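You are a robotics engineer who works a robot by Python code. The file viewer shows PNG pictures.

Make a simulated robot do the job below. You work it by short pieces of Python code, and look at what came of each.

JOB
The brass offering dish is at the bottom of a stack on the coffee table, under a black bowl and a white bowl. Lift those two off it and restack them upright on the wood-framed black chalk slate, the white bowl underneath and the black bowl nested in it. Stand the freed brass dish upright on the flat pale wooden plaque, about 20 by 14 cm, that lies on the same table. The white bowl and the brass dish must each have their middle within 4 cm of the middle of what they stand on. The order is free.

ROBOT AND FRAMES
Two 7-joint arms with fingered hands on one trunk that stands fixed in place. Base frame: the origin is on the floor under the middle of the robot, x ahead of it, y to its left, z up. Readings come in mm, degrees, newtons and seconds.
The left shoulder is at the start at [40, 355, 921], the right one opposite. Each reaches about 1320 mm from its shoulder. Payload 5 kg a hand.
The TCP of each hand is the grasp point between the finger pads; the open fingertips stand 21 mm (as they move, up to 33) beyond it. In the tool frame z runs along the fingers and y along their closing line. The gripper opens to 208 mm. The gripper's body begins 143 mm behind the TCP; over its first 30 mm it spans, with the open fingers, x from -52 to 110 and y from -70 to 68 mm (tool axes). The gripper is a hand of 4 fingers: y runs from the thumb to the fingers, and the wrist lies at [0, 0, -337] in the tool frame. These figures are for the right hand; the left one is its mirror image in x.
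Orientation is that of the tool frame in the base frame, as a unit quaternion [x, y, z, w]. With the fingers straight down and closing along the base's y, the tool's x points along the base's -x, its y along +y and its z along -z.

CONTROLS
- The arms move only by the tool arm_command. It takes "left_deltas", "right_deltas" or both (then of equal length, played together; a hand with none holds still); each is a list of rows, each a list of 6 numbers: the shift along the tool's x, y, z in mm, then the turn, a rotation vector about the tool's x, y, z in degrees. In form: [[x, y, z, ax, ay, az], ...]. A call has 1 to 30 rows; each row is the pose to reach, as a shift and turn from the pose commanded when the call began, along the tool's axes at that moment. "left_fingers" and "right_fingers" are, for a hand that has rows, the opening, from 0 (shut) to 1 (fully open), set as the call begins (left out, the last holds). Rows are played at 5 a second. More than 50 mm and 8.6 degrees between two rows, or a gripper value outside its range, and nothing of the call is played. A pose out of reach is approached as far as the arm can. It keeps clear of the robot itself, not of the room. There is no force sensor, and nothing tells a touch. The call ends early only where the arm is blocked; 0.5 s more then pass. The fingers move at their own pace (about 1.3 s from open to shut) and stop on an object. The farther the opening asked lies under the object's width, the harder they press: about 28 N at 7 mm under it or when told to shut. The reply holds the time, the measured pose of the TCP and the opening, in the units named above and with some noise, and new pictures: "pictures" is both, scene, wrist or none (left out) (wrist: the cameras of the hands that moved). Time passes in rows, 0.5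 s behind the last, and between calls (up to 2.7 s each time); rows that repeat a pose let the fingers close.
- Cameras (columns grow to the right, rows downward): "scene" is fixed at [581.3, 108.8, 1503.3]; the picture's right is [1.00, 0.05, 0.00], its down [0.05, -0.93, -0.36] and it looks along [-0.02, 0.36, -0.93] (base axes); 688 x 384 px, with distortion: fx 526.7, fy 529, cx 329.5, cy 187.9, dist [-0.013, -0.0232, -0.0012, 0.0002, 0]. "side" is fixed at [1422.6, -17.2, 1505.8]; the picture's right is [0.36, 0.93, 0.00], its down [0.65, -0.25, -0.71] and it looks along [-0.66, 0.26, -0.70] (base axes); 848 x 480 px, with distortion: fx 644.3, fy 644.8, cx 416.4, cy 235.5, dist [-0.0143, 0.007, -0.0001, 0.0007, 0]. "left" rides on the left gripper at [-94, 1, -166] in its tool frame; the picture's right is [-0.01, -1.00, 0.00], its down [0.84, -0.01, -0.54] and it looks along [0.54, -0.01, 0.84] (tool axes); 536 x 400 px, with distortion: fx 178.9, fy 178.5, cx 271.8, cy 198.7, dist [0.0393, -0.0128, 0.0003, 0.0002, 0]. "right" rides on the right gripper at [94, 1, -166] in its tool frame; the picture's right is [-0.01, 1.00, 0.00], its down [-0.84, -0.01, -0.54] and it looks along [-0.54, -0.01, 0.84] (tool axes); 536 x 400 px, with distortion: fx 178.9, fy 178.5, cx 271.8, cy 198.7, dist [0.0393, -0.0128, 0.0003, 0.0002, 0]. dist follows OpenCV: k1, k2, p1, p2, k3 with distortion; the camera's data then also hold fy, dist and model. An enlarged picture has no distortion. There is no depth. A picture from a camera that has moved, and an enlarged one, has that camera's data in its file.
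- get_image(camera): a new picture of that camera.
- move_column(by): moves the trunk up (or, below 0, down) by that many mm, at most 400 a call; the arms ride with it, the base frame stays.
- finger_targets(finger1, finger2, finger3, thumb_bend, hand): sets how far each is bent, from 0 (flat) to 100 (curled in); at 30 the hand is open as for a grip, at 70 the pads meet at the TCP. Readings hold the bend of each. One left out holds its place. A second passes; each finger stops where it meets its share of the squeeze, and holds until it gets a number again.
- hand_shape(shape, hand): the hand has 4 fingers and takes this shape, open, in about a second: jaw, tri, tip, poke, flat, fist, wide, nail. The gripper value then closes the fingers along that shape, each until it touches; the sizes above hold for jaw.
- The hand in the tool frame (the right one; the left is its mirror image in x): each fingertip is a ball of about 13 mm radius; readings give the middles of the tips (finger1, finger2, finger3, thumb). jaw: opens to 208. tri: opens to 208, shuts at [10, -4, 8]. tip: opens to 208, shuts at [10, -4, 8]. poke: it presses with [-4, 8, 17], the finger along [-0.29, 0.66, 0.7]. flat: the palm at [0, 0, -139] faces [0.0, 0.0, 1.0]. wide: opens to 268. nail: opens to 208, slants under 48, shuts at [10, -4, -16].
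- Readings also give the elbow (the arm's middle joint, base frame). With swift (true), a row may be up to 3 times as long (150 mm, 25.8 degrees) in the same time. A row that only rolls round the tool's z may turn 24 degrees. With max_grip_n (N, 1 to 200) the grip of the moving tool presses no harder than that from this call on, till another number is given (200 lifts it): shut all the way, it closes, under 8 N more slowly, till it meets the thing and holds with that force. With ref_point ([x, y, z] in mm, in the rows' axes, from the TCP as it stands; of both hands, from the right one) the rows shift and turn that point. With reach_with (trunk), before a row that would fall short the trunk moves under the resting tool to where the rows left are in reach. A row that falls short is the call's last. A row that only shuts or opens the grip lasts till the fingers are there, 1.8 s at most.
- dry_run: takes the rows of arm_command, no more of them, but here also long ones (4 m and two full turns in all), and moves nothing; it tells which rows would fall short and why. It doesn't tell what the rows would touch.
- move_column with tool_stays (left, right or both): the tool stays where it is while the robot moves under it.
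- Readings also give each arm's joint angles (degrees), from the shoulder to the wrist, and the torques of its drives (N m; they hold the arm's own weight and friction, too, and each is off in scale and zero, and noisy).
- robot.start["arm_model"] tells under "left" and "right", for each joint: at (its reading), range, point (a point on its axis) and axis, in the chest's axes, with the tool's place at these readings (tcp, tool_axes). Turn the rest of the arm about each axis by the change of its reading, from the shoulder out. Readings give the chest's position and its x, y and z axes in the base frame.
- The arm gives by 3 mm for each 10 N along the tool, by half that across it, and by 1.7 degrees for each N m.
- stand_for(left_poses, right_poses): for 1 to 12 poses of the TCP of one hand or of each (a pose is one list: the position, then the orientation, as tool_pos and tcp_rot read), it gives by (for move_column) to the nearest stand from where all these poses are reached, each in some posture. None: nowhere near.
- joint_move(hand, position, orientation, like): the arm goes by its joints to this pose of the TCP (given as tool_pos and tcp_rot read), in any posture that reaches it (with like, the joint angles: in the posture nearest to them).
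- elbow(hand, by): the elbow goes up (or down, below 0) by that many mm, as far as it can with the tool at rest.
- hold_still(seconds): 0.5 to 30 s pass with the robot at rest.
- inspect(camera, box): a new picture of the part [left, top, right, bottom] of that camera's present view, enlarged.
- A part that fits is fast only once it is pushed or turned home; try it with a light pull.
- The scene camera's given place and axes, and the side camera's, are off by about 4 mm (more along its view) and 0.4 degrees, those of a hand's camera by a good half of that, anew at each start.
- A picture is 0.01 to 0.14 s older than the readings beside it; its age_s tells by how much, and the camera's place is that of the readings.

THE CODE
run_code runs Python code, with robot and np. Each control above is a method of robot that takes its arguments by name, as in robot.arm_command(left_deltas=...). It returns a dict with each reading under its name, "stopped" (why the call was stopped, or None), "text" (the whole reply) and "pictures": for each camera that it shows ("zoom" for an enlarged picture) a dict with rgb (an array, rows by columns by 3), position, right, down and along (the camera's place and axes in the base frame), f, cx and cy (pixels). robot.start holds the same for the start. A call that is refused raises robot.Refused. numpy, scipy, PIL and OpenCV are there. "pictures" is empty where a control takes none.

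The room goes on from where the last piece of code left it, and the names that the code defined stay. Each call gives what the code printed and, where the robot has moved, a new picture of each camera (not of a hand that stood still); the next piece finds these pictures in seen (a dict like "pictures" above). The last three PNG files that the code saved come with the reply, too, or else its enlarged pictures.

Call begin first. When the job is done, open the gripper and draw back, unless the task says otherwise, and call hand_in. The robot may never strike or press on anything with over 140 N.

Request:
begin()

```text
The code runs in /workdir/runs/start0.
t: 0.0
left_tool_pos: [470.0, 614.6, 727.7]
left_tcp_rot: [-0.245, 0.97, 0.0, 0.0]
left_opening: 207.7
left_shape: jaw
left_bend: [30.0, 30.0, 30.0, 30.0]
left_fingertips: [[-28.9, 117.1, 7.8], [29.4, 116.8, 7.8], [28.9, -117.1, 8.5], [-28.7, -116.5, 8.4]]
left_joint angles: [38.3, 81.5, -10.3, 124.6, -82.2, 113.4, -22.1]
left_joint torques: [29.61, 33.24, 23.03, -0.54, -0.33, -0.71, -0.06]
left_elbow: [117.1, 857.8, 874.3]
right_tool_pos: [779.8, -0.6, 734.3]
right_tcp_rot: [-0.245, 0.97, 0.0, 0.0]
right_opening: 208.0
right_shape: jaw
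right_bend: [30.0, 30.0, 30.0, 30.0]
right_fingertips: [[29.0, 116.0, 8.6], [-29.2, 115.9, 9.1], [-29.1, -116.0, 9.3], [29.2, -116.7, 7.7]]
right_joint angles: [94.2, 7.6, -70.9, 72.8, -96.2, 108.0, 125.8]
right_joint torques: [69.43, 3.25, 27.81, -1.09, 0.96, -0.19, 0.45]
right_elbow: [548.6, -386.9, 928.3]
trunk travel left (down, up): [-300.0, 321.0]
chest position: [19.4, 0.4, 921.4]
chest axes: [[0.9968, 0.0, -0.0796], [0.0, 1.0, 0.0], [0.0796, 0.0, 0.9968]]
at 0 s; pictures: scene, right, left, side
```

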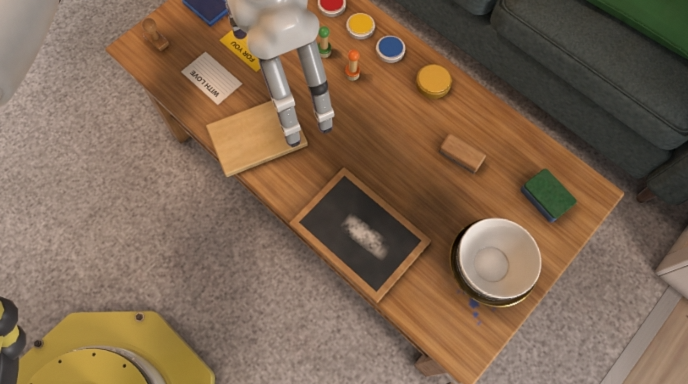

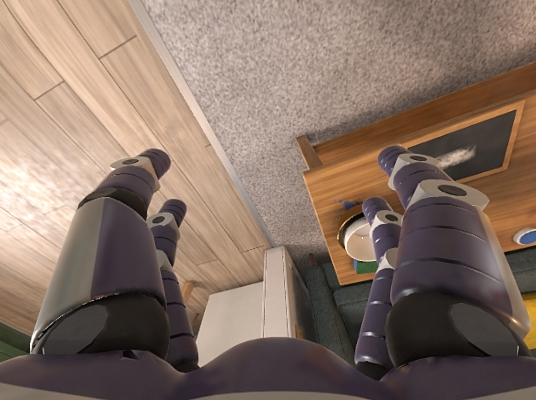

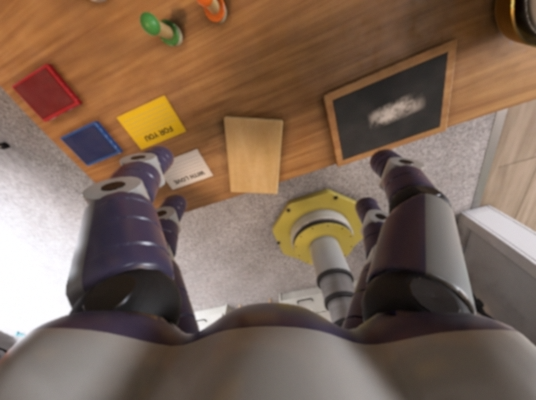

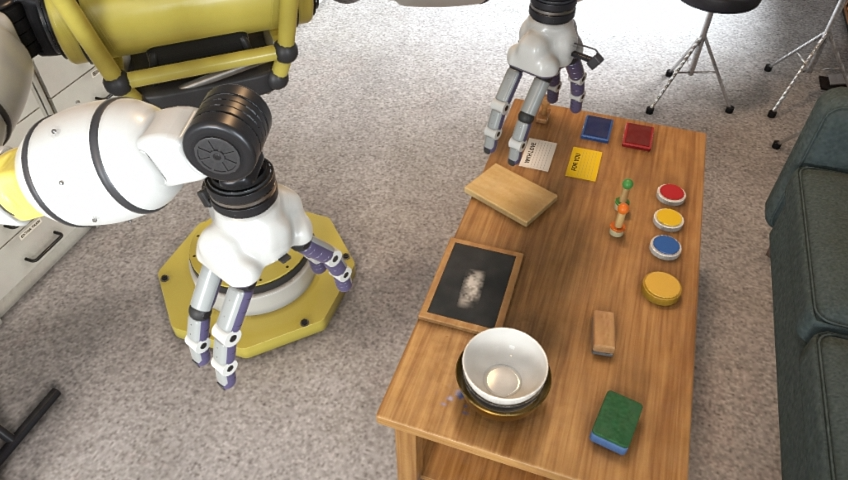

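```python
import pickle
print(robot.start.keys())
print(robot.start['arm_model'])
for k,v in robot.start['pictures'].items():
    print(k,{a:b for a,b in v.items() if a!='rgb'})
r1=robot.inspect(camera='scene',box=[430,195,570,325])
r2=robot.inspect(camera='side',box=[435,310,575,440])
print({a:b for a,b in r1['pictures']['zoom'].items() if a!='rgb'}, r1['pictures']['zoom']['rgb'].shape)
print(r1['text'])
```

```text
dict_keys(['stopped', 'text', 't', 'left_tool_pos', 'left_tcp_rot', 'left_opening', 'left_shape', 'left_bend', 'left_fingertips', 'left_joint angles', 'left_joint torques', 'left_elbow', 'right_tool_pos', 'right_tcp_rot', 'right_opening', 'right_shape', 'right_bend', 'right_fingertips', 'right_joint angles', 'right_joint torques', 'right_elbow', 'trunk travel left (down, up)', 'chest position', 'chest axes', 'pictures', 'arm_model'])
{'left': {'at': [38.29, 81.5, -10.34, 124.6, -82.16, 113.44, -22.12], 'range': [[-66.0, 170.0], [-23.0, 147.0], [-147.0, 147.0], [2.0, 144.0], [-164.0, 164.0], [-115.0, 115.0], [-172.0, 172.0]], 'point': [[20.0, 268.6, 0.0], [20.0, 355.3, 0.0], [34.0, 506.5, -17.7], [99.5, 858.3, -41.6], [222.4, 800.2, 32.9], [438.0, 613.6, 177.8], [442.4, 613.6, 123.0]], 'axis': [[0.0, -1.0, 0.0], [0.7849, 0.0, 0.6196], [-0.0916, -0.989, 0.116], [0.4621, -0.1454, -0.8748], [-0.6741, 0.5834, -0.453], [0.6339, 0.7718, 0.0506], [-0.0797, 0.0, 0.9968]], 'slides': [False, False, False, False, False, False, False], 'tcp': [464.9, 613.6, -158.3], 'tool_axes': [[-0.877, -0.4754, -0.0701], [-0.4739, 0.8798, -0.0379], [0.0797, 0.0, -0.9968]]}, 'right': {'at': [94.17, 7.6, -70.89, 72.81, -96.22, 108.04, 125.76], 'range': [[-66.0, 170.0], [-23.0, 147.0], [-147.0, 147.0], [2.0, 144.0], [-164.0, 164.0], [-115.0, 115.0], [-172.0, 172.0]], 'point': [[20.0, -268.6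, 0.0], [20.0, -355.3, 0.0], [171.2, -375.5, 11.0], [527.6, -387.9, 49.2], [620.1, -274.1, 99.5], [744.4, -0.4, 208.8], [748.7, -0.4, 154.0]], 'axis': [[0.0, -1.0, 0.0], [0.0727, 0.0, -0.9974], [0.9886, -0.1323, 0.072], [-0.1118, -0.3244, 0.9393], [0.3886, 0.8556, 0.3418], [-0.8971, 0.436, -0.0716], [0.0796, 0.0001, -0.9968]], 'slides': [False, False, False, False, False, False, False], 'tcp': [771.2, -0.4, -127.2], 'tool_axes': [[-0.877, -0.4754, -0.0701], [-0.4739, 0.8798, -0.0377], [0.0796, 0.0001, -0.9968]]}}
scene {'position': array([ 581.3,  108.8, 1503.3]), 'right': array([0.9985, 0.0539, 0.    ]), 'down': array([ 0.0503, -0.9315, -0.3603]), 'along': array([-0.0194,  0.3598, -0.9328]), 'f': 526.7, 'cx': 329.5, 'cy': 187.9, 'fy': 529.0, 'dist': array([-0.013 , -0.0232, -0.0012,  0.0002,  0.    ]), 'model': 'radial', 'age_s': 0.047}
right {'position': array([694.9, -44.4, 901.1]), 'right': array([-0.4621,  0.8868,  0.0009]), 'down': array([0.7479, 0.3891, 0.5379]), 'along': array([ 0.4767,  0.2492, -0.843 ]), 'f': 178.9, 'cx': 271.8, 'cy': 198.7, 'fy': 178.5, 'dist': array([ 0.0393, -0.0128,  0.0003,  0.0002,  0.    ]), 'model': 'radial', 'age_s': 0.025}
left {'position': array([551.5, 659.5, 894.2]), 'right': array([ 4.892e-01, -8.721e-01, -3.000e-04]), 'down': array([-0.7352, -0.4126,  0.5379]), 'along': array([-0.4692, -0.2629, -0.8431]), 'f': 178.9, 'cx': 271.8, 'cy': 198.7, 'fy': 178.5, 'dist': array([ 0.0393, -0.0128,  0.0003,  0.0002,  0.    ]), 'model': 'radial', 'age_s': 0.035}
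side {'position': array([1422.6,  -17.2, 1505.8]), 'right': array([0.3616, 0.9323, 0.    ]), 'down': array([ 0.654 , -0.2536, -0.7127]), 'along': array([-0.6645,  0.2577, -0.7015]), 'f': 644.3, 'cx': 416.4, 'cy': 235.5, 'fy': 644.8, 'dist': array([-0.0143,  0.007 , -0.0001,  0.0007,  0.    ]), 'model': 'radial', 'age_s': 0.049}
{'position': array([ 581.3,  108.8, 1503.3]), 'right': array([0.9985, 0.0539, 0.    ]), 'down': array([ 0.0503, -0.9315, -0.3603]), 'along': array([-0.0194,  0.3598, -0.9328]), 'f': 1543.9, 'cx': -158.1, 'cy': -21.0, 'age_s': 0.047} (382, 688, 3)
2.93 times; it has an f, cx and cy of its own
at 0 s; pictures: 002_zoom.png, 003_zoom.png
```

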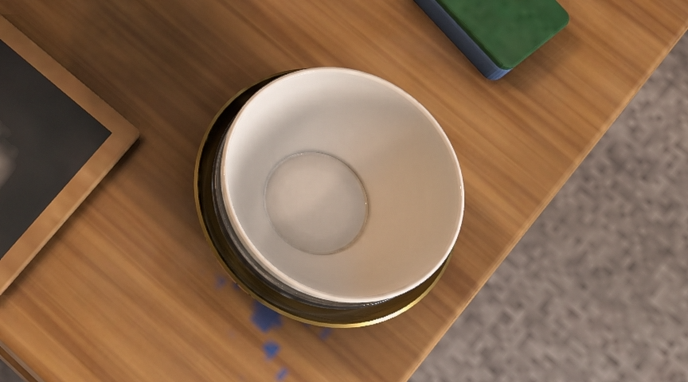

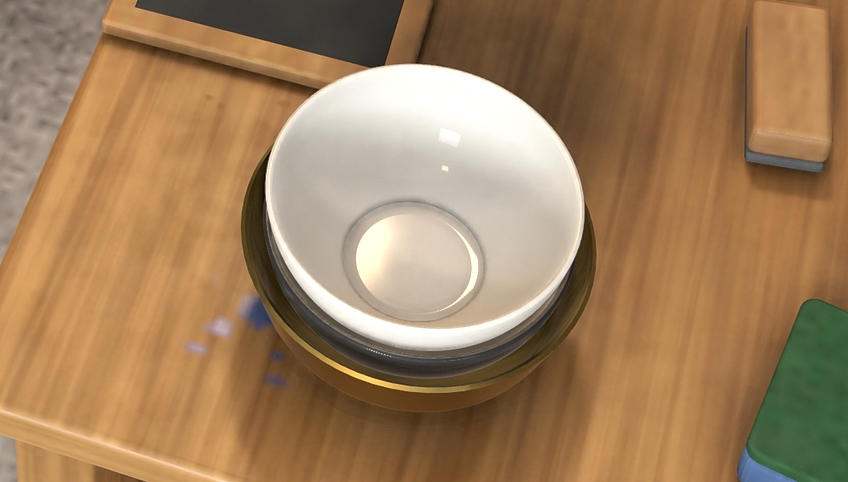

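```python
import cv2
from PIL import Image, ImageDraw
from scipy.spatial.transform import Rotation as R
from scipy.optimize import least_squares
def Kd(c):
    K=np.array([[c['f'],0,c['cx']],[0,c.get('fy',c['f']),c['cy']],[0,0,1.]])
    return K,np.array(c.get('dist',np.zeros(5)),float)
def Rm(c): return np.array([c['right'],c['down'],c['along']],float)
def ray(c,uv):
    K,d=Kd(c)
    p=cv2.undistortPoints(np.array(uv,float).reshape(-1,1,2),K,d).reshape(-1,2)
    v=np.c_[p,np.ones(len(p))]@Rm(c)
    v/=np.linalg.norm(v,axis=1,keepdims=True)
    return v if np.ndim(uv)>1 else v[0]
def proj(c,P):
    K,d=Kd(c)
    X=(np.array(P,float).reshape(-1,3)-c['position'])@Rm(c).T
    p,_=cv2.projectPoints(X.reshape(-1,1,3),np.zeros(3),np.zeros(3),K,d)
    p=p.reshape(-1,2)
    return p if np.ndim(P)>1 else p[0]
def onz(c,uv,z):
    v=ray(c,uv); o=np.array(c['position'])
    t=(z-o[2])/v[...,2]
    return o+v*np.asarray(t)[...,None]
def tri(*obs):
    A=np.zeros((3,3));b=np.zeros(3)
    for c,uv in obs:
        v=ray(c,uv);M=np.eye(3)-np.outer(v,v);A+=M;b+=M@c['position']
    P=np.linalg.solve(A,b)
    e=[np.linalg.norm(np.cross(P-c['position'],ray(c,uv))) for c,uv in obs]
    return P.round(1),np.round(e,1)
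S0=robot.start['pictures']
zs1=r1['pictures']['zoom']; zd1=r2['pictures']['zoom']
zs2=robot.inspect(camera='scene',box=[190,90,450,310])['pictures']['zoom']
zd2=robot.inspect(camera='side',box=[400,150,580,345])['pictures']['zoom']
```

```text
at 0 s; pictures: 004_zoom.png, 005_zoom.png
```

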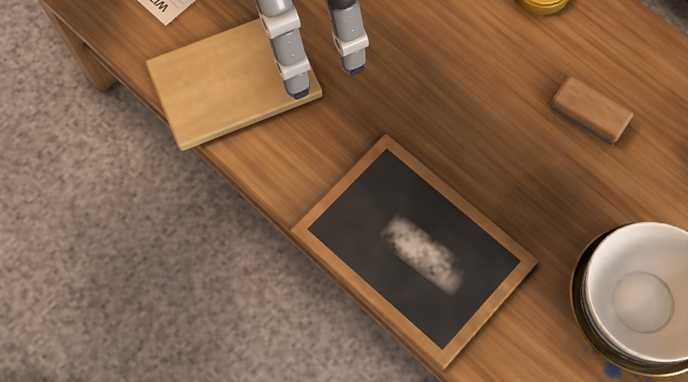

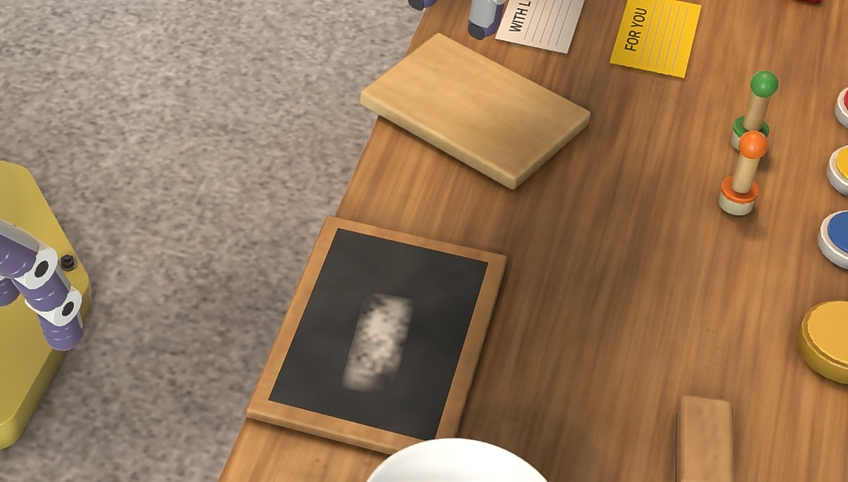

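```python
for n,a,b in [('sl1',(306,229),(337,227)),('sl2',(387,148),(488,262)),('sl3',(443,349),(268,400)),('pl1',(146,62),(440,33)),('pl2',(181,146),(360,96)),('pl3',(322,92),(513,181)),('slo2',(386,134),(507,255)),('slo1',(291,231),(329,216))]:
    print(n,tri((zs2,a),(zd2,b)))
print('table corner',tri((S0['scene'],(623,194)),(S0['side'],(688,520))))
def save(im,name,sc=1):
    I=Image.fromarray(im)
    if sc!=1: I=I.resize((int(I.width*sc),int(I.height*sc)),Image.LANCZOS)
    I.save(name)
za=robot.inspect(camera='scene',box=[440,212,560,312])['pictures']['zoom']
zb=robot.inspect(camera='side',box=[445,322,565,425])['pictures']['zoom']
save(za['rgb'],'a.png',2); save(zb['rgb'],'b.png',2)
```

```text
sl1 (array([500.8, 429.7, 479. ]), array([3.3, 3.3]))
sl2 (array([590.9, 536.7, 480.1]), array([3.3, 3.3]))
sl3 (array([663.7, 297.6, 478.9]), array([2.4, 2.4]))
pl1 (array([284.8, 638. , 482.9]), array([5.4, 5.4]))
pl2 (array([341.9, 525.1, 479.8]), array([2.4, 2.4]))
pl3 (array([507.4, 606.5, 481.5]), array([3.1, 3.1]))
slo2 (array([589. , 556.1, 479.5]), array([4., 4.]))
slo1 (array([483.5, 428.2, 477.1]), array([4.5, 4.5]))
table corner (array([1191.8,  539.4,  448.5]), array([3.9, 3.9]))
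at 0 s; pictures: a.png, b.png
```

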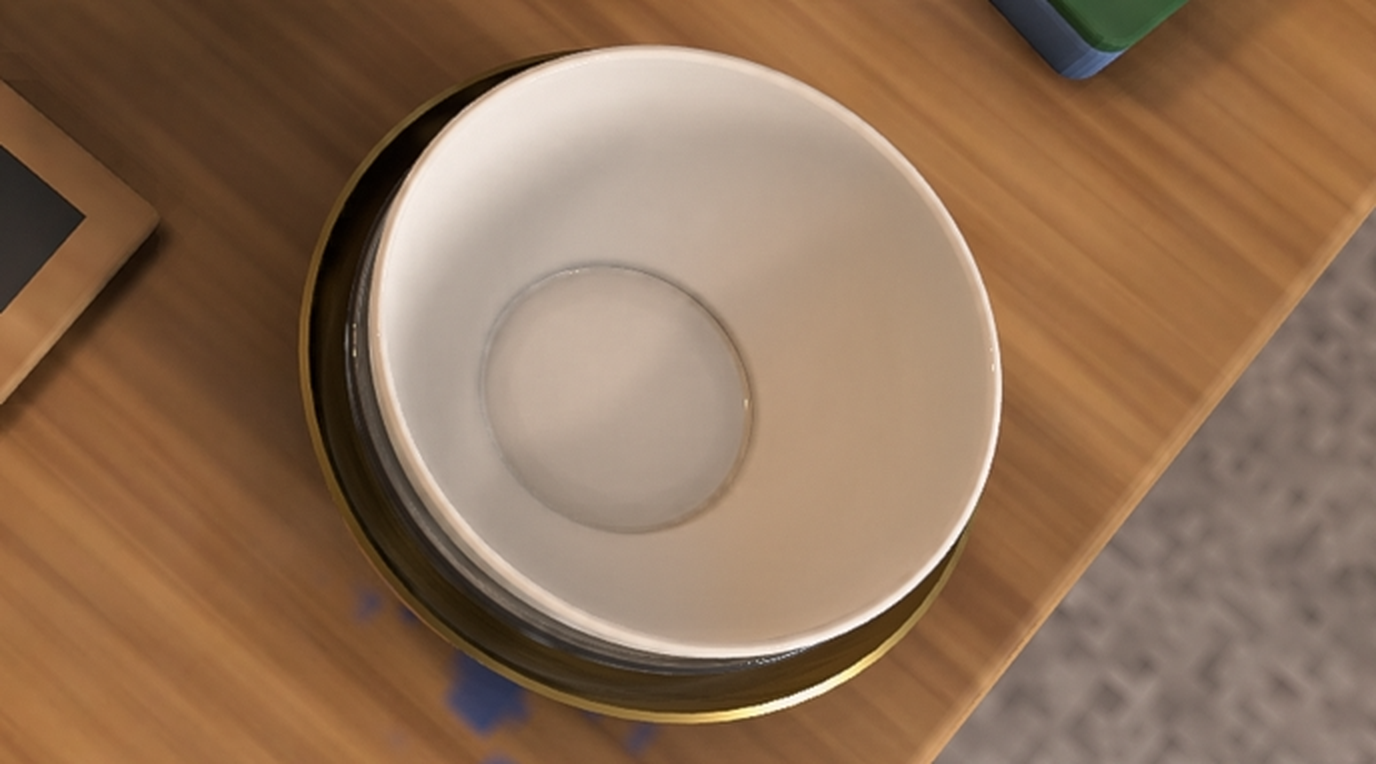

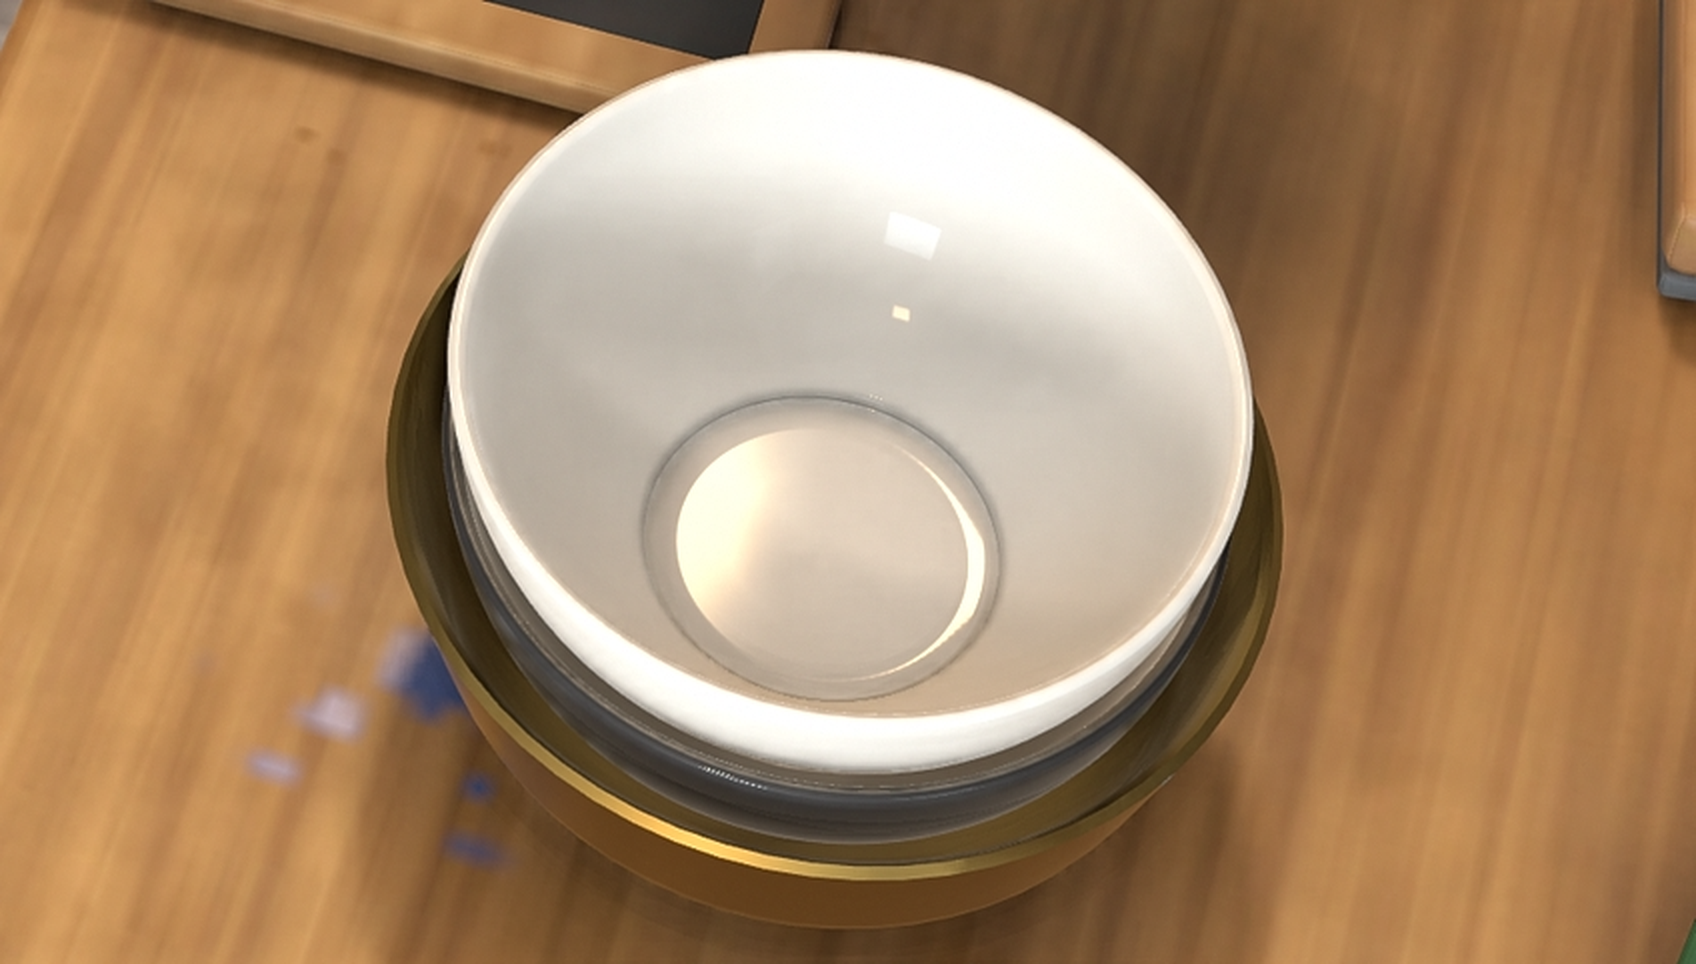

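```python
def fitcirc(obs,x0,tilt=False):
    def res(p):
        out=[]
        n=np.array([p[4],p[5],1.]) if tilt else np.array([0,0,1.])
        n/=np.linalg.norm(n)
        for c,uv in obs:
            v=ray(c,np.array(uv,float));o=np.array(c['position'])
            t=((p[:3]-o)@n)/(v@n)
            P=o+v*t[:,None]
            out+=list(np.linalg.norm(P-p[:3],axis=1)-p[3])
        return out
    s=least_squares(res,list(x0)+([0,0] if tilt else []))
    return s.x.round(2),np.round(s.fun,1)
h=lambda l:(np.array(l,float)+0.5)/2-0.5
wa=h([(650,44),(1001,380),(720,659),(368,320),(438,133),(900,153),(930,584),(480,587),(800,79),(400,478),(986,290),(550,62)])
wb=h([(830,49),(1252,410),(448,340),(890,730),(580,119),(715,61),(1100,146),(1230,545),(600,633),(1100,674),(465,262)])
print('white',fitcirc([(za,wa),(zb,wb)],[900,350,570,80]))
ba=h([(298,350),(700,724),(470,657),(968,540),(420,108),(540,56),(345,520),(880,650),(330,210)])
bb=h([(387,450),(1282,530),(880,880),(460,262),(1256,400),(470,690),(1180,773),(680,843)])
print('brass',fitcirc([(za,ba),(zb,bb)],[900,350,540,90]))
ka=h([(346,340),(700,675),(400,515),(540,630),(800,653),(368,245)])
kb=h([(442,440),(880,803),(700,776),(1229,560),(1100,738),(520,643)])
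print('black',fitcirc([(za,ka),(zb,kb)],[900,350,540,90]))
fa=h([(600,263),(482,385),(754,410),(635,534)])
fb=h([(810,396),(642,535),(1000,560),(830,700)])
print('white floor',fitcirc([(za,fa),(zb,fb)],[900,350,540,40]))
print('spot',tri((za,h((487,697))),(zb,h((425,670)))))
```

```text
white (array([878.39, 355.29, 564.32,  75.14]), array([-2.3,  0.3,  1.7, -0.4, -1.8, -1.5,  3.2,  5.8, -1.6,  3.3, -0.1,
       -2.7,  1.9,  2.6, -4. , -1.5, -1.7,  0.2,  3.1,  2.7, -4. ,  0.1,
       -3.6]))
brass (array([879.74, 356.11, 531.82,  84.72]), array([ 1.2,  3. ,  3.2,  0.2, -2.2, -3.2,  2.3,  0.2, -0.2, -2.5,  1.8,
       -1.2, -1.7,  2.5, -2.6,  1.2, -1.9]))
black (array([879.51, 356.13, 544.13,  75.89]), array([ 0.7,  2.2,  2.4,  0.9,  1. , -1.8, -3.6, -0.4,  0.1,  0.5,  0.1,
       -2.1]))
white floor (array([879.42, 355.6 , 509.42,  34.26]), array([-2.4,  0.5, -0.7,  3.1,  0.6, -2.7,  2.7, -1. ]))
spot (array([854.1, 286. , 467.2]), array([2.7, 2.7]))
at 0 s; pictures: none, as the robot has not moved
```

```python
last=robot.start
def pose(hand,r=None):
    r=r or last
    return np.array(r[hand+'_tool_pos'],float),R.from_quat(r[hand+'_tcp_rot'])
def down(yaw):
    # fingers down; yaw 0: tool y = base +y, tool x = base -x
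    return R.from_euler('z',yaw,degrees=True)*R.from_quat([0,1,0,0])
def rows_to(hand,P,Q=None,step=25,astep=6,n=None):
    p,q=pose(hand)
    d=q.inv().apply(np.array(P,float)-p)
    rv=np.zeros(3) if Q is None else (q.inv()*Q).as_rotvec(degrees=True)
    if n is None: n=int(max(1,np.ceil(np.linalg.norm(d)/step),np.ceil(np.linalg.norm(rv)/astep)))
    return [[*map(float,d*(i+1)/n),*map(float,rv*(i+1)/n)] for i in range(n)]
def show(hand='left',r=None):
    r=r or last
    p,q=pose(hand,r)
    M=q.as_matrix()
    print(hand,'t',r['t'],'pos',p,'z-axis',M[:,2].round(3),'yaw',round(np.degrees(np.arctan2(-M[0,1],M[1,1])),1),'open',r[hand+'_opening'],'stopped',r['stopped'])
    print('  joints',r[hand+'_joint angles'],'torq',r[hand+'_joint torques'],'elbow',r[hand+'_elbow'])
def tips(hand='left',r=None):
    r=r or last
    p,q=pose(hand,r)
    return (p+q.apply(np.array(r[hand+'_fingertips']))).round(1)
def go(hand,P,Q=None,step=25,astep=6,fingers=None,extra=0,quiet=False,**kw):
    global last
    rows=rows_to(hand,P,Q,step,astep)
    if len(rows)+extra>30: rows=rows_to(hand,P,Q,n=30-extra)
    rows+= [rows[-1]]*extra
    a={hand+'_deltas':rows}
    if fingers is not None: a[hand+'_fingers']=fingers
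    last=robot.arm_command(**a,**kw)
    if not quiet: show(hand)
    return last
def dry(hand,P,Q=None):
    r=robot.dry_run(**{hand+'_deltas':rows_to(hand,P,Q,n=10)})
    print(r['text'])
show('left');show('right')
zl0=robot.inspect(camera='left',box=[200,20,470,220])['pictures']['zoom']
dry('left',[879,356,720],down(28.4))
dry('left',[879,356,560],down(28.4))
for c in [(472,383),(623,194),(107,48)]: print(onz(S0['scene'],c,465))
print(onz(S0['side'],(378,417),465))
```

```text
left t 0.0 pos [470.  614.6 727.7] z-axis [ 0.  0. -1.] yaw 28.4 open 207.7 stopped None
  joints [38.3, 81.5, -10.3, 124.6, -82.2, 113.4, -22.1] torq [29.61, 33.24, 23.03, -0.54, -0.33, -0.71, -0.06] elbow [117.1, 857.8, 874.3]
right t 0.0 pos [ 7.798e+02 -6.000e-01  7.343e+02] z-axis [ 0.  0. -1.] yaw 28.4 open 208.0 stopped None
  joints [94.2, 7.6, -70.9, 72.8, -96.2, 108.0, 125.8] torq [69.43, 3.25, 27.81, -1.09, 0.96, -0.19, 0.45] elbow [548.6, -386.9, 928.3]
every row is in reach
left fingertips at the last pose, as now bent (base frame): [[850.0, 472.0, 712.0], [799.0, 444.0, 712.0], [910.0, 239.0, 712.0], [961.0, 266.0, 712.0]]
every row is in reach
left fingertips at the last pose, as now bent (base frame): [[850.0, 472.0, 552.0], [799.0, 444.0, 552.0], [910.0, 239.0, 552.0], [961.0, 266.0, 552.0]]
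[844.76587312 137.1232245  465.        ]
[1180.72489048  528.56314402  465.        ]
[ 15.28271305 833.12066997 465.        ]
[843.85950266 133.35612864 465.        ]
at 0 s; pictures: scene, side, 008_zoom.png
```

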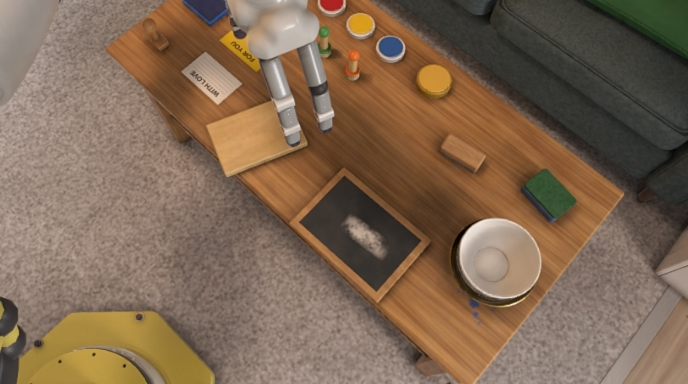

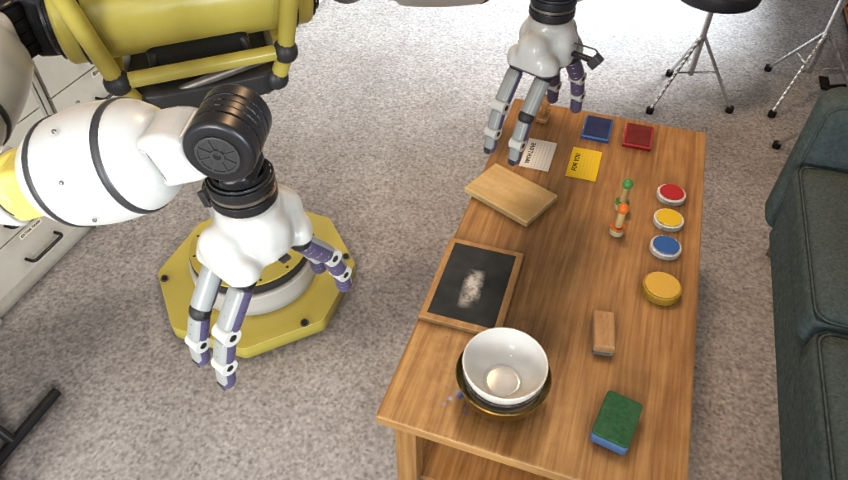

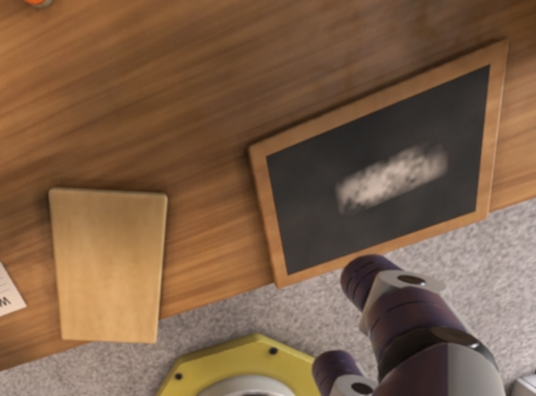

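```python
for n,a in [('sl1',(287,275)),('sl2',(266,155)),('sl3',(476,210)),('sl4',(490,64)),('pl1',(62,339)),('pl2',(156,343)),('pl3',(168,194)),('pl4',(49,189))]:
    print(n,onz(zl0,a,480).round(1))
go('left',[879,356,720],down(28.4),step=30)
zl1=robot.inspect(camera='left',box=[200,90,345,230])['pictures']['zoom']
```

```text
sl1 [500.3 436.1 480. ]
sl2 [586.9 539.5 480. ]
sl3 [657.3 306.7 480. ]
sl4 [742.1 410.2 480. ]
pl1 [285.9 636.9 480. ]
pl2 [341.7 524.9 480. ]
pl3 [507.4 606.8 480. ]
pl4 [450.2 718.8 480. ]
left t 4.1 pos [881.1 354.7 721.9] z-axis [-0.013  0.003 -1.   ] yaw 28.4 open 207.7 stopped None
  joints [97.3, 31.8, -78.7, 67.4, -92.2, 103.5, -25.9] torq [70.28, -2.41, 23.97, 1.58, 0.1, -0.34, -0.14] elbow [490.7, 594.4, 955.2]
at 4 s; pictures: scene, left, side, 013_zoom.png
```

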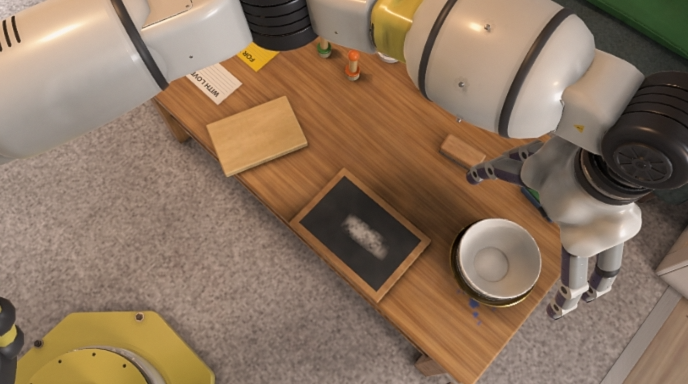

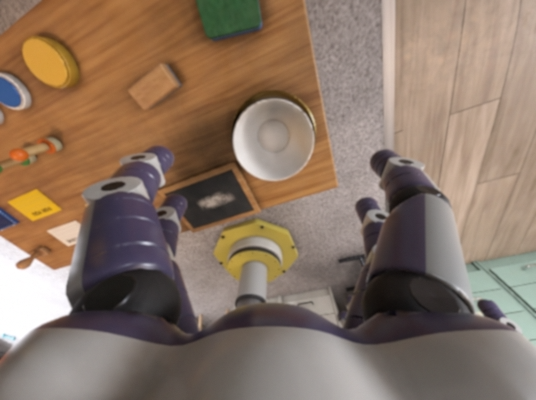

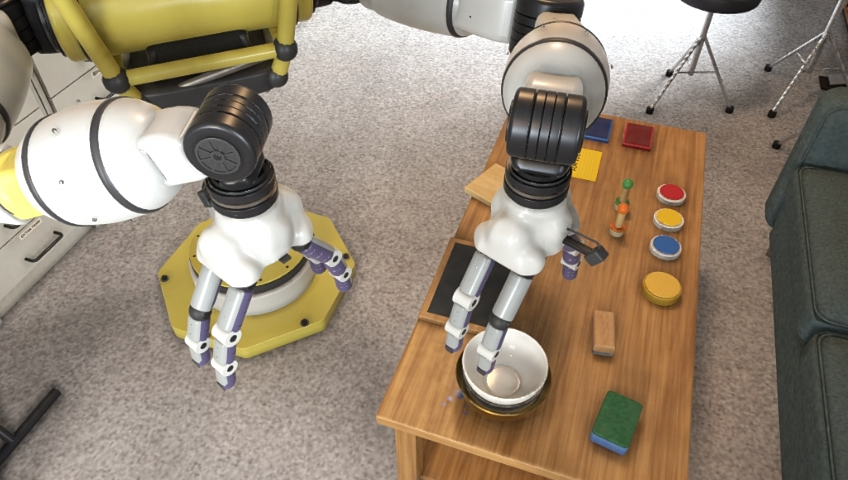

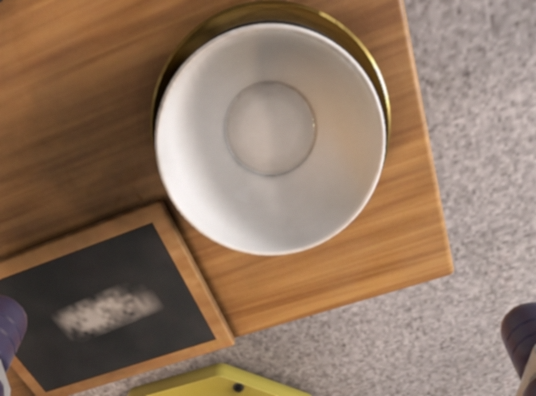

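```python
wl=[(272,22),(386,138),(270,255),(154,138),(190,55),(352,55),(352,222),(189,222)]
print('white',fitcirc([(zl1,wl),(zb,wb)],[900,350,570,80]))
print('white',fitcirc([(zl1,wl),(za,wa)],[900,350,570,80]))
def horiz(a,pitch=0):
    a=np.radians(a);z=np.array([np.cos(a),np.sin(a),0]);x=np.array([0,0,-1.]);y=np.cross(z,x)
    return R.from_matrix(np.c_[x,y,z])*R.from_euler('y',pitch,degrees=True)
show('right')
Qr=horiz(37.6)
dry('right',[691,211,644],Qr)
dry('right',[650,150,700],Qr)
```

```text
white (array([882.32, 355.67, 571.32,  72.86]), array([-2.2, -1.1, -1.8, -2.4, -2.7, -1.3, -0.5, -2.2,  2.2,  1.6,  0.5,
        1.4,  0.7,  1.4,  1.8,  2.5,  0.6,  1.3,  0.4]))
white (array([879.56, 353.35, 559.04,  75.31]), array([-2. , -1.4, -1.4, -1.4, -2.1, -1.5, -0.7, -1.3,  1.3,  0.8, -1.3,
       -0.6,  0.3,  1.4,  1.5,  3.2,  1.8,  1.6,  1.4,  0.5]))
right t 4.1 pos [ 7.796e+02 -2.000e-01  7.343e+02] z-axis [-0.002 -0.    -1.   ] yaw 28.4 open 208.0 stopped None
  joints [93.8, 7.6, -71.1, 72.8, -96.4, 107.8, 125.7] torq [68.31, 3.96, 27.97, -1.66, 0.99, -0.26, 0.52] elbow [551.2, -386.0, 932.9]
right hand would fall short: row 8, 9, 10 (row 8: joint 5, 7 at its end (1 is at the shoulder); short by 20.0 mm and 9.0 degrees; another posture of the arm reaches the last pose; with reach_with the robot looks for a place from which the rows are in reach)
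right fingertips at the last pose, as now bent (base frame): [[627.0, 308.0, 615.0], [626.0, 308.0, 673.0], [768.0, 124.0, 673.0], [768.0, 123.0, 615.0]]
right hand would fall short: row 8, 9, 10 (row 8: joint 5, 7 at its end (1 is at the shoulder); short by 13.0 mm and 7.0 degrees; another posture of the arm reaches the last pose; with reach_with the robot looks for a place from which the rows are in reach)
right fingertips at the last pose, as now bent (base frame): [[585.0, 247.0, 670.0], [585.0, 247.0, 728.0], [727.0, 63.0, 729.0], [727.0, 62.0, 671.0]]
at 4 s; pictures: scene, side
```

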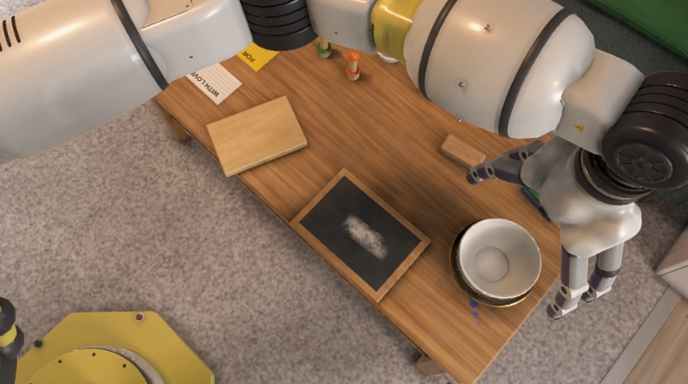

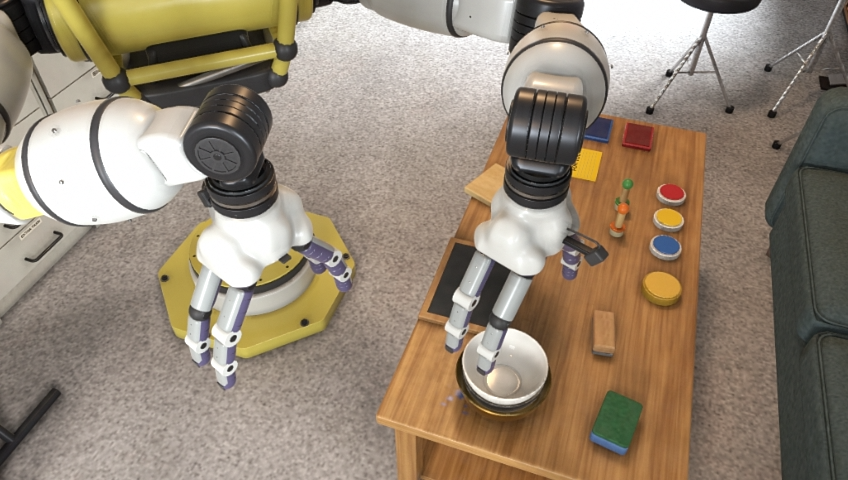

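```python
def campose(C,az,pit):
    # right hand, camera under the hand, fingers pitched down by pit
    a=np.radians(az);p=np.radians(pit)
    z=np.array([np.cos(a)*np.cos(p),np.sin(a)*np.cos(p),-np.sin(p)]);y=np.array([-np.sin(a),np.cos(a),0]);x=np.cross(y,z)
    Q=R.from_matrix(np.c_[x,y,z])
    return np.array(C,float)-Q.apply([94,1,-166]),Q
for C,az,pit in [([560,110,560],37.6,30),([560,110,560],37.6,40),([600,50,560],47,30),([650,20,560],55,30)]:
    P,Q=campose(C,az,pit);print(C,P.round());dry('right',P,Q)
```

```text
[560, 110, 560] [712. 226. 558.]
every row is in reach
right fingertips at the last pose, as now bent (base frame): [[635.0, 313.0, 528.0], [658.0, 331.0, 579.0], [800.0, 147.0, 579.0], [777.0, 128.0, 529.0]]
[560, 110, 560] [709. 224. 525.]
every row is in reach
right fingertips at the last pose, as now bent (base frame): [[629.0, 308.0, 497.0], [658.0, 331.0, 541.0], [800.0, 147.0, 542.0], [770.0, 123.0, 498.0]]
[600, 50, 560] [731. 189. 558.]
every row is in reach
right fingertips at the last pose, as now bent (base frame): [[641.0, 263.0, 528.0], [661.0, 284.0, 579.0], [830.0, 126.0, 579.0], [811.0, 103.0, 529.0]]
[650, 20, 560] [760. 176. 558.]
every row is in reach
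right fingertips at the last pose, as now bent (base frame): [[661.0, 237.0, 528.0], [677.0, 260.0, 579.0], [867.0, 127.0, 579.0], [851.0, 102.0, 529.0]]
at 4 s; pictures: scene, side
```

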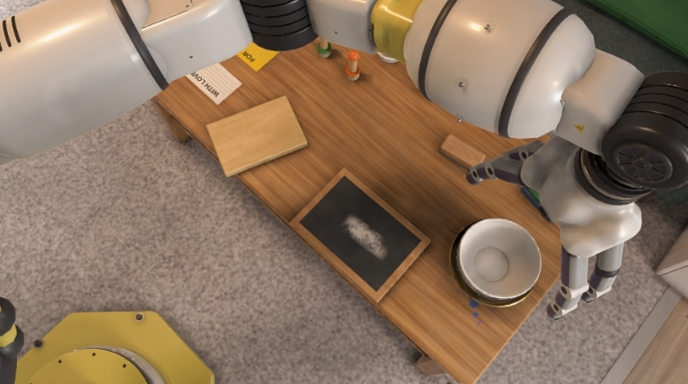

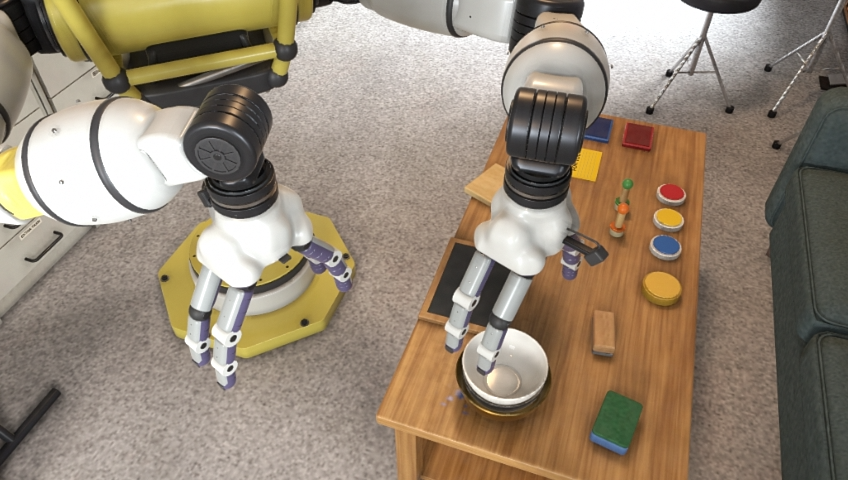

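```python
Pr,Qr=campose([620,40,555],50.6,25)
print(Pr)
go('right',Pr+[-20,-30,130],Qr,step=25,astep=5)
go('right',Pr,Qr,step=20)
def zoomat(cam,P,half,name=None,sc=1.5,rot=False):
    c=robot.get_image(camera=cam)['pictures'][cam]
    u,v=proj(c,P);H,W=c['rgb'].shape[:2]
    hw=half;hh=half*H/W
    box=[int(max(0,u-hw)),int(max(0,v-hh)),int(min(W,u+hw)),int(min(H,v+hh))]
    z=robot.inspect(camera=cam,box=box)['pictures']['zoom']
    if name: save(z['rgb'][::-1,::-1].copy() if rot else z['rgb'],name,sc)
    return z
zr=zoomat('right',[880,355,525],48,'r.png',2)
```

```text
[741.48147228 186.31849306 570.03830053]
right t 7.4 pos [719.3 155.3 700.3] z-axis [ 0.58   0.697 -0.422] yaw 50.4 open 208.0 stopped None
  joints [68.9, 24.7, -73.5, 118.8, -151.5, 54.5, 136.3] torq [54.53, 0.02, 31.35, 5.23, -1.42, -3.03, 0.42] elbow [478.7, -539.2, 730.4]
right t 9.2 pos [739.5 187.2 570.1] z-axis [ 0.573  0.704 -0.418] yaw 50.8 open 208.0 stopped None
  joints [59.8, 21.4, -77.2, 108.9, -161.6, 44.9, 135.6] torq [54.49, -3.86, 30.05, 10.05, -1.14, -3.28, 0.52] elbow [442.9, -506.7, 658.0]
at 9 s; pictures: scene, right, side, r.png
```

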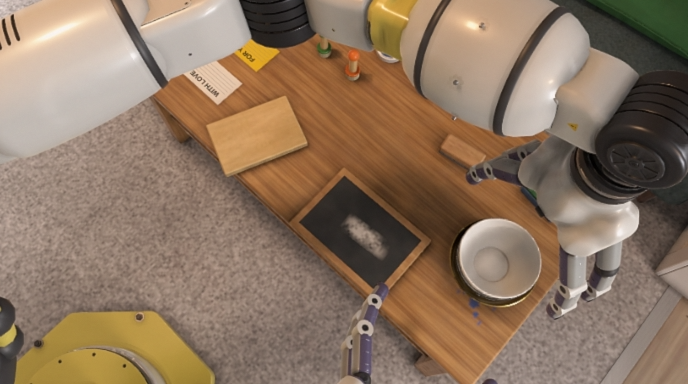

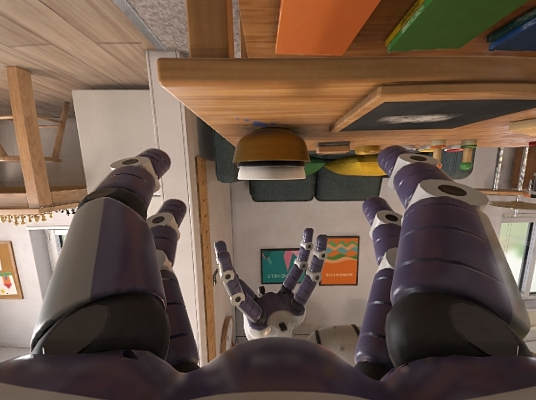

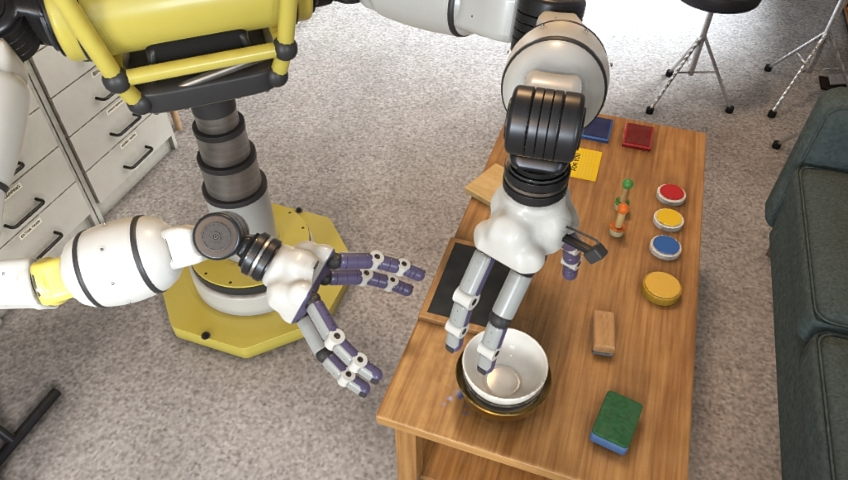

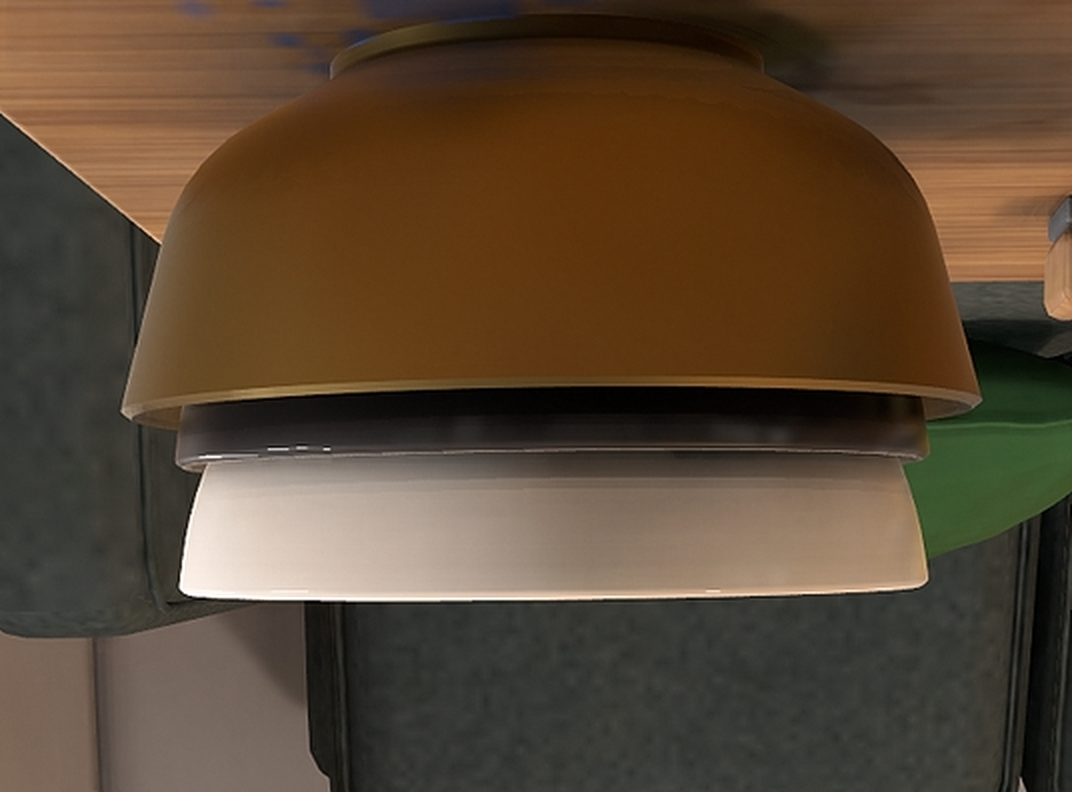

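```python
def prof(c,uv,C):
    # nearest point of the ray to the vertical axis through C: signed radius and height
    v=ray(c,uv);o=np.array(c['position']);C=np.array(C[:2],float)
    t=((C-o[:2])@v[:2])/(v[:2]@v[:2]);P=o+t*v
    s=(v[0]*(P[1]-C[1])-v[1]*(P[0]-C[0]))/np.linalg.norm(v[:2])
    return round(float(s),1),round(float(P[2]),1)
C=[880,355]
for n,a in [('wL',(179,587)),('wR',(928,578)),('wtopL',(190,598)),('wtopR',(918,589)),('wL2',(205,466)),('wR2',(902,462)),('kL',(176,462)),('kR',(929,452)),('ktopL',(185,472)),('ktopR',(920,463)),('kL2',(181,408)),('kR2',(923,398)),('bL',(120,411)),('bR',(981,398)),('btopL',(132,422)),('btopR',(972,409)),('bL2',(160,245)),('bR2',(935,230)),('footL',(331,68)),('footR',(763,62))]:
    print(n,prof(zr,h(a),C))
print(zr['position'])
go('left',[880,355,640],down(50.6),step=20)
zl2=zoomat('left',[880,355,560],85,'l.png',2)
zr2=zoomat('right',[880,355,570],70,'r.png',2,rot=True)
print(tips())
```

```text
wL (-73.3, 561.5)
wR (78.1, 561.9)
wtopL (-71.2, 563.8)
wtopR (76.2, 564.1)
wL2 (-67.3, 537.8)
wR2 (72.8, 539.1)
kL (-72.9, 537.0)
kR (78.1, 537.3)
ktopL (-71.2, 539.0)
ktopR (76.3, 539.4)
kL2 (-71.5, 526.6)
kR2 (76.8, 526.8)
bL (-83.2, 527.3)
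bR (87.9, 527.3)
btopL (-81.0, 529.3)
btopR (86.2, 529.3)
bL2 (-74.3, 495.5)
bR2 (78.7, 495.0)
footL (-40.0, 460.8)
footR (45.3, 461.0)
[617.6  41.8 552.8]
left t 10.6 pos [879.7 354.2 637.8] z-axis [-0.004  0.    -1.   ] yaw 51.1 open 207.7 stopped None
  joints [91.8, 33.3, -79.5, 70.8, -94.9, 98.1, -1.9] torq [70.9, 0.02, 25.49, 3.54, -0.19, -0.54, -0.06] elbow [484.7, 604.5, 914.0]
[[806.7 450.3 630.3]
 [770.3 404.7 630.5]
 [952.6 258.1 629. ]
 [988.3 303.3 628.9]]
at 11 s; pictures: scene, left, side, l.png, r.png
```

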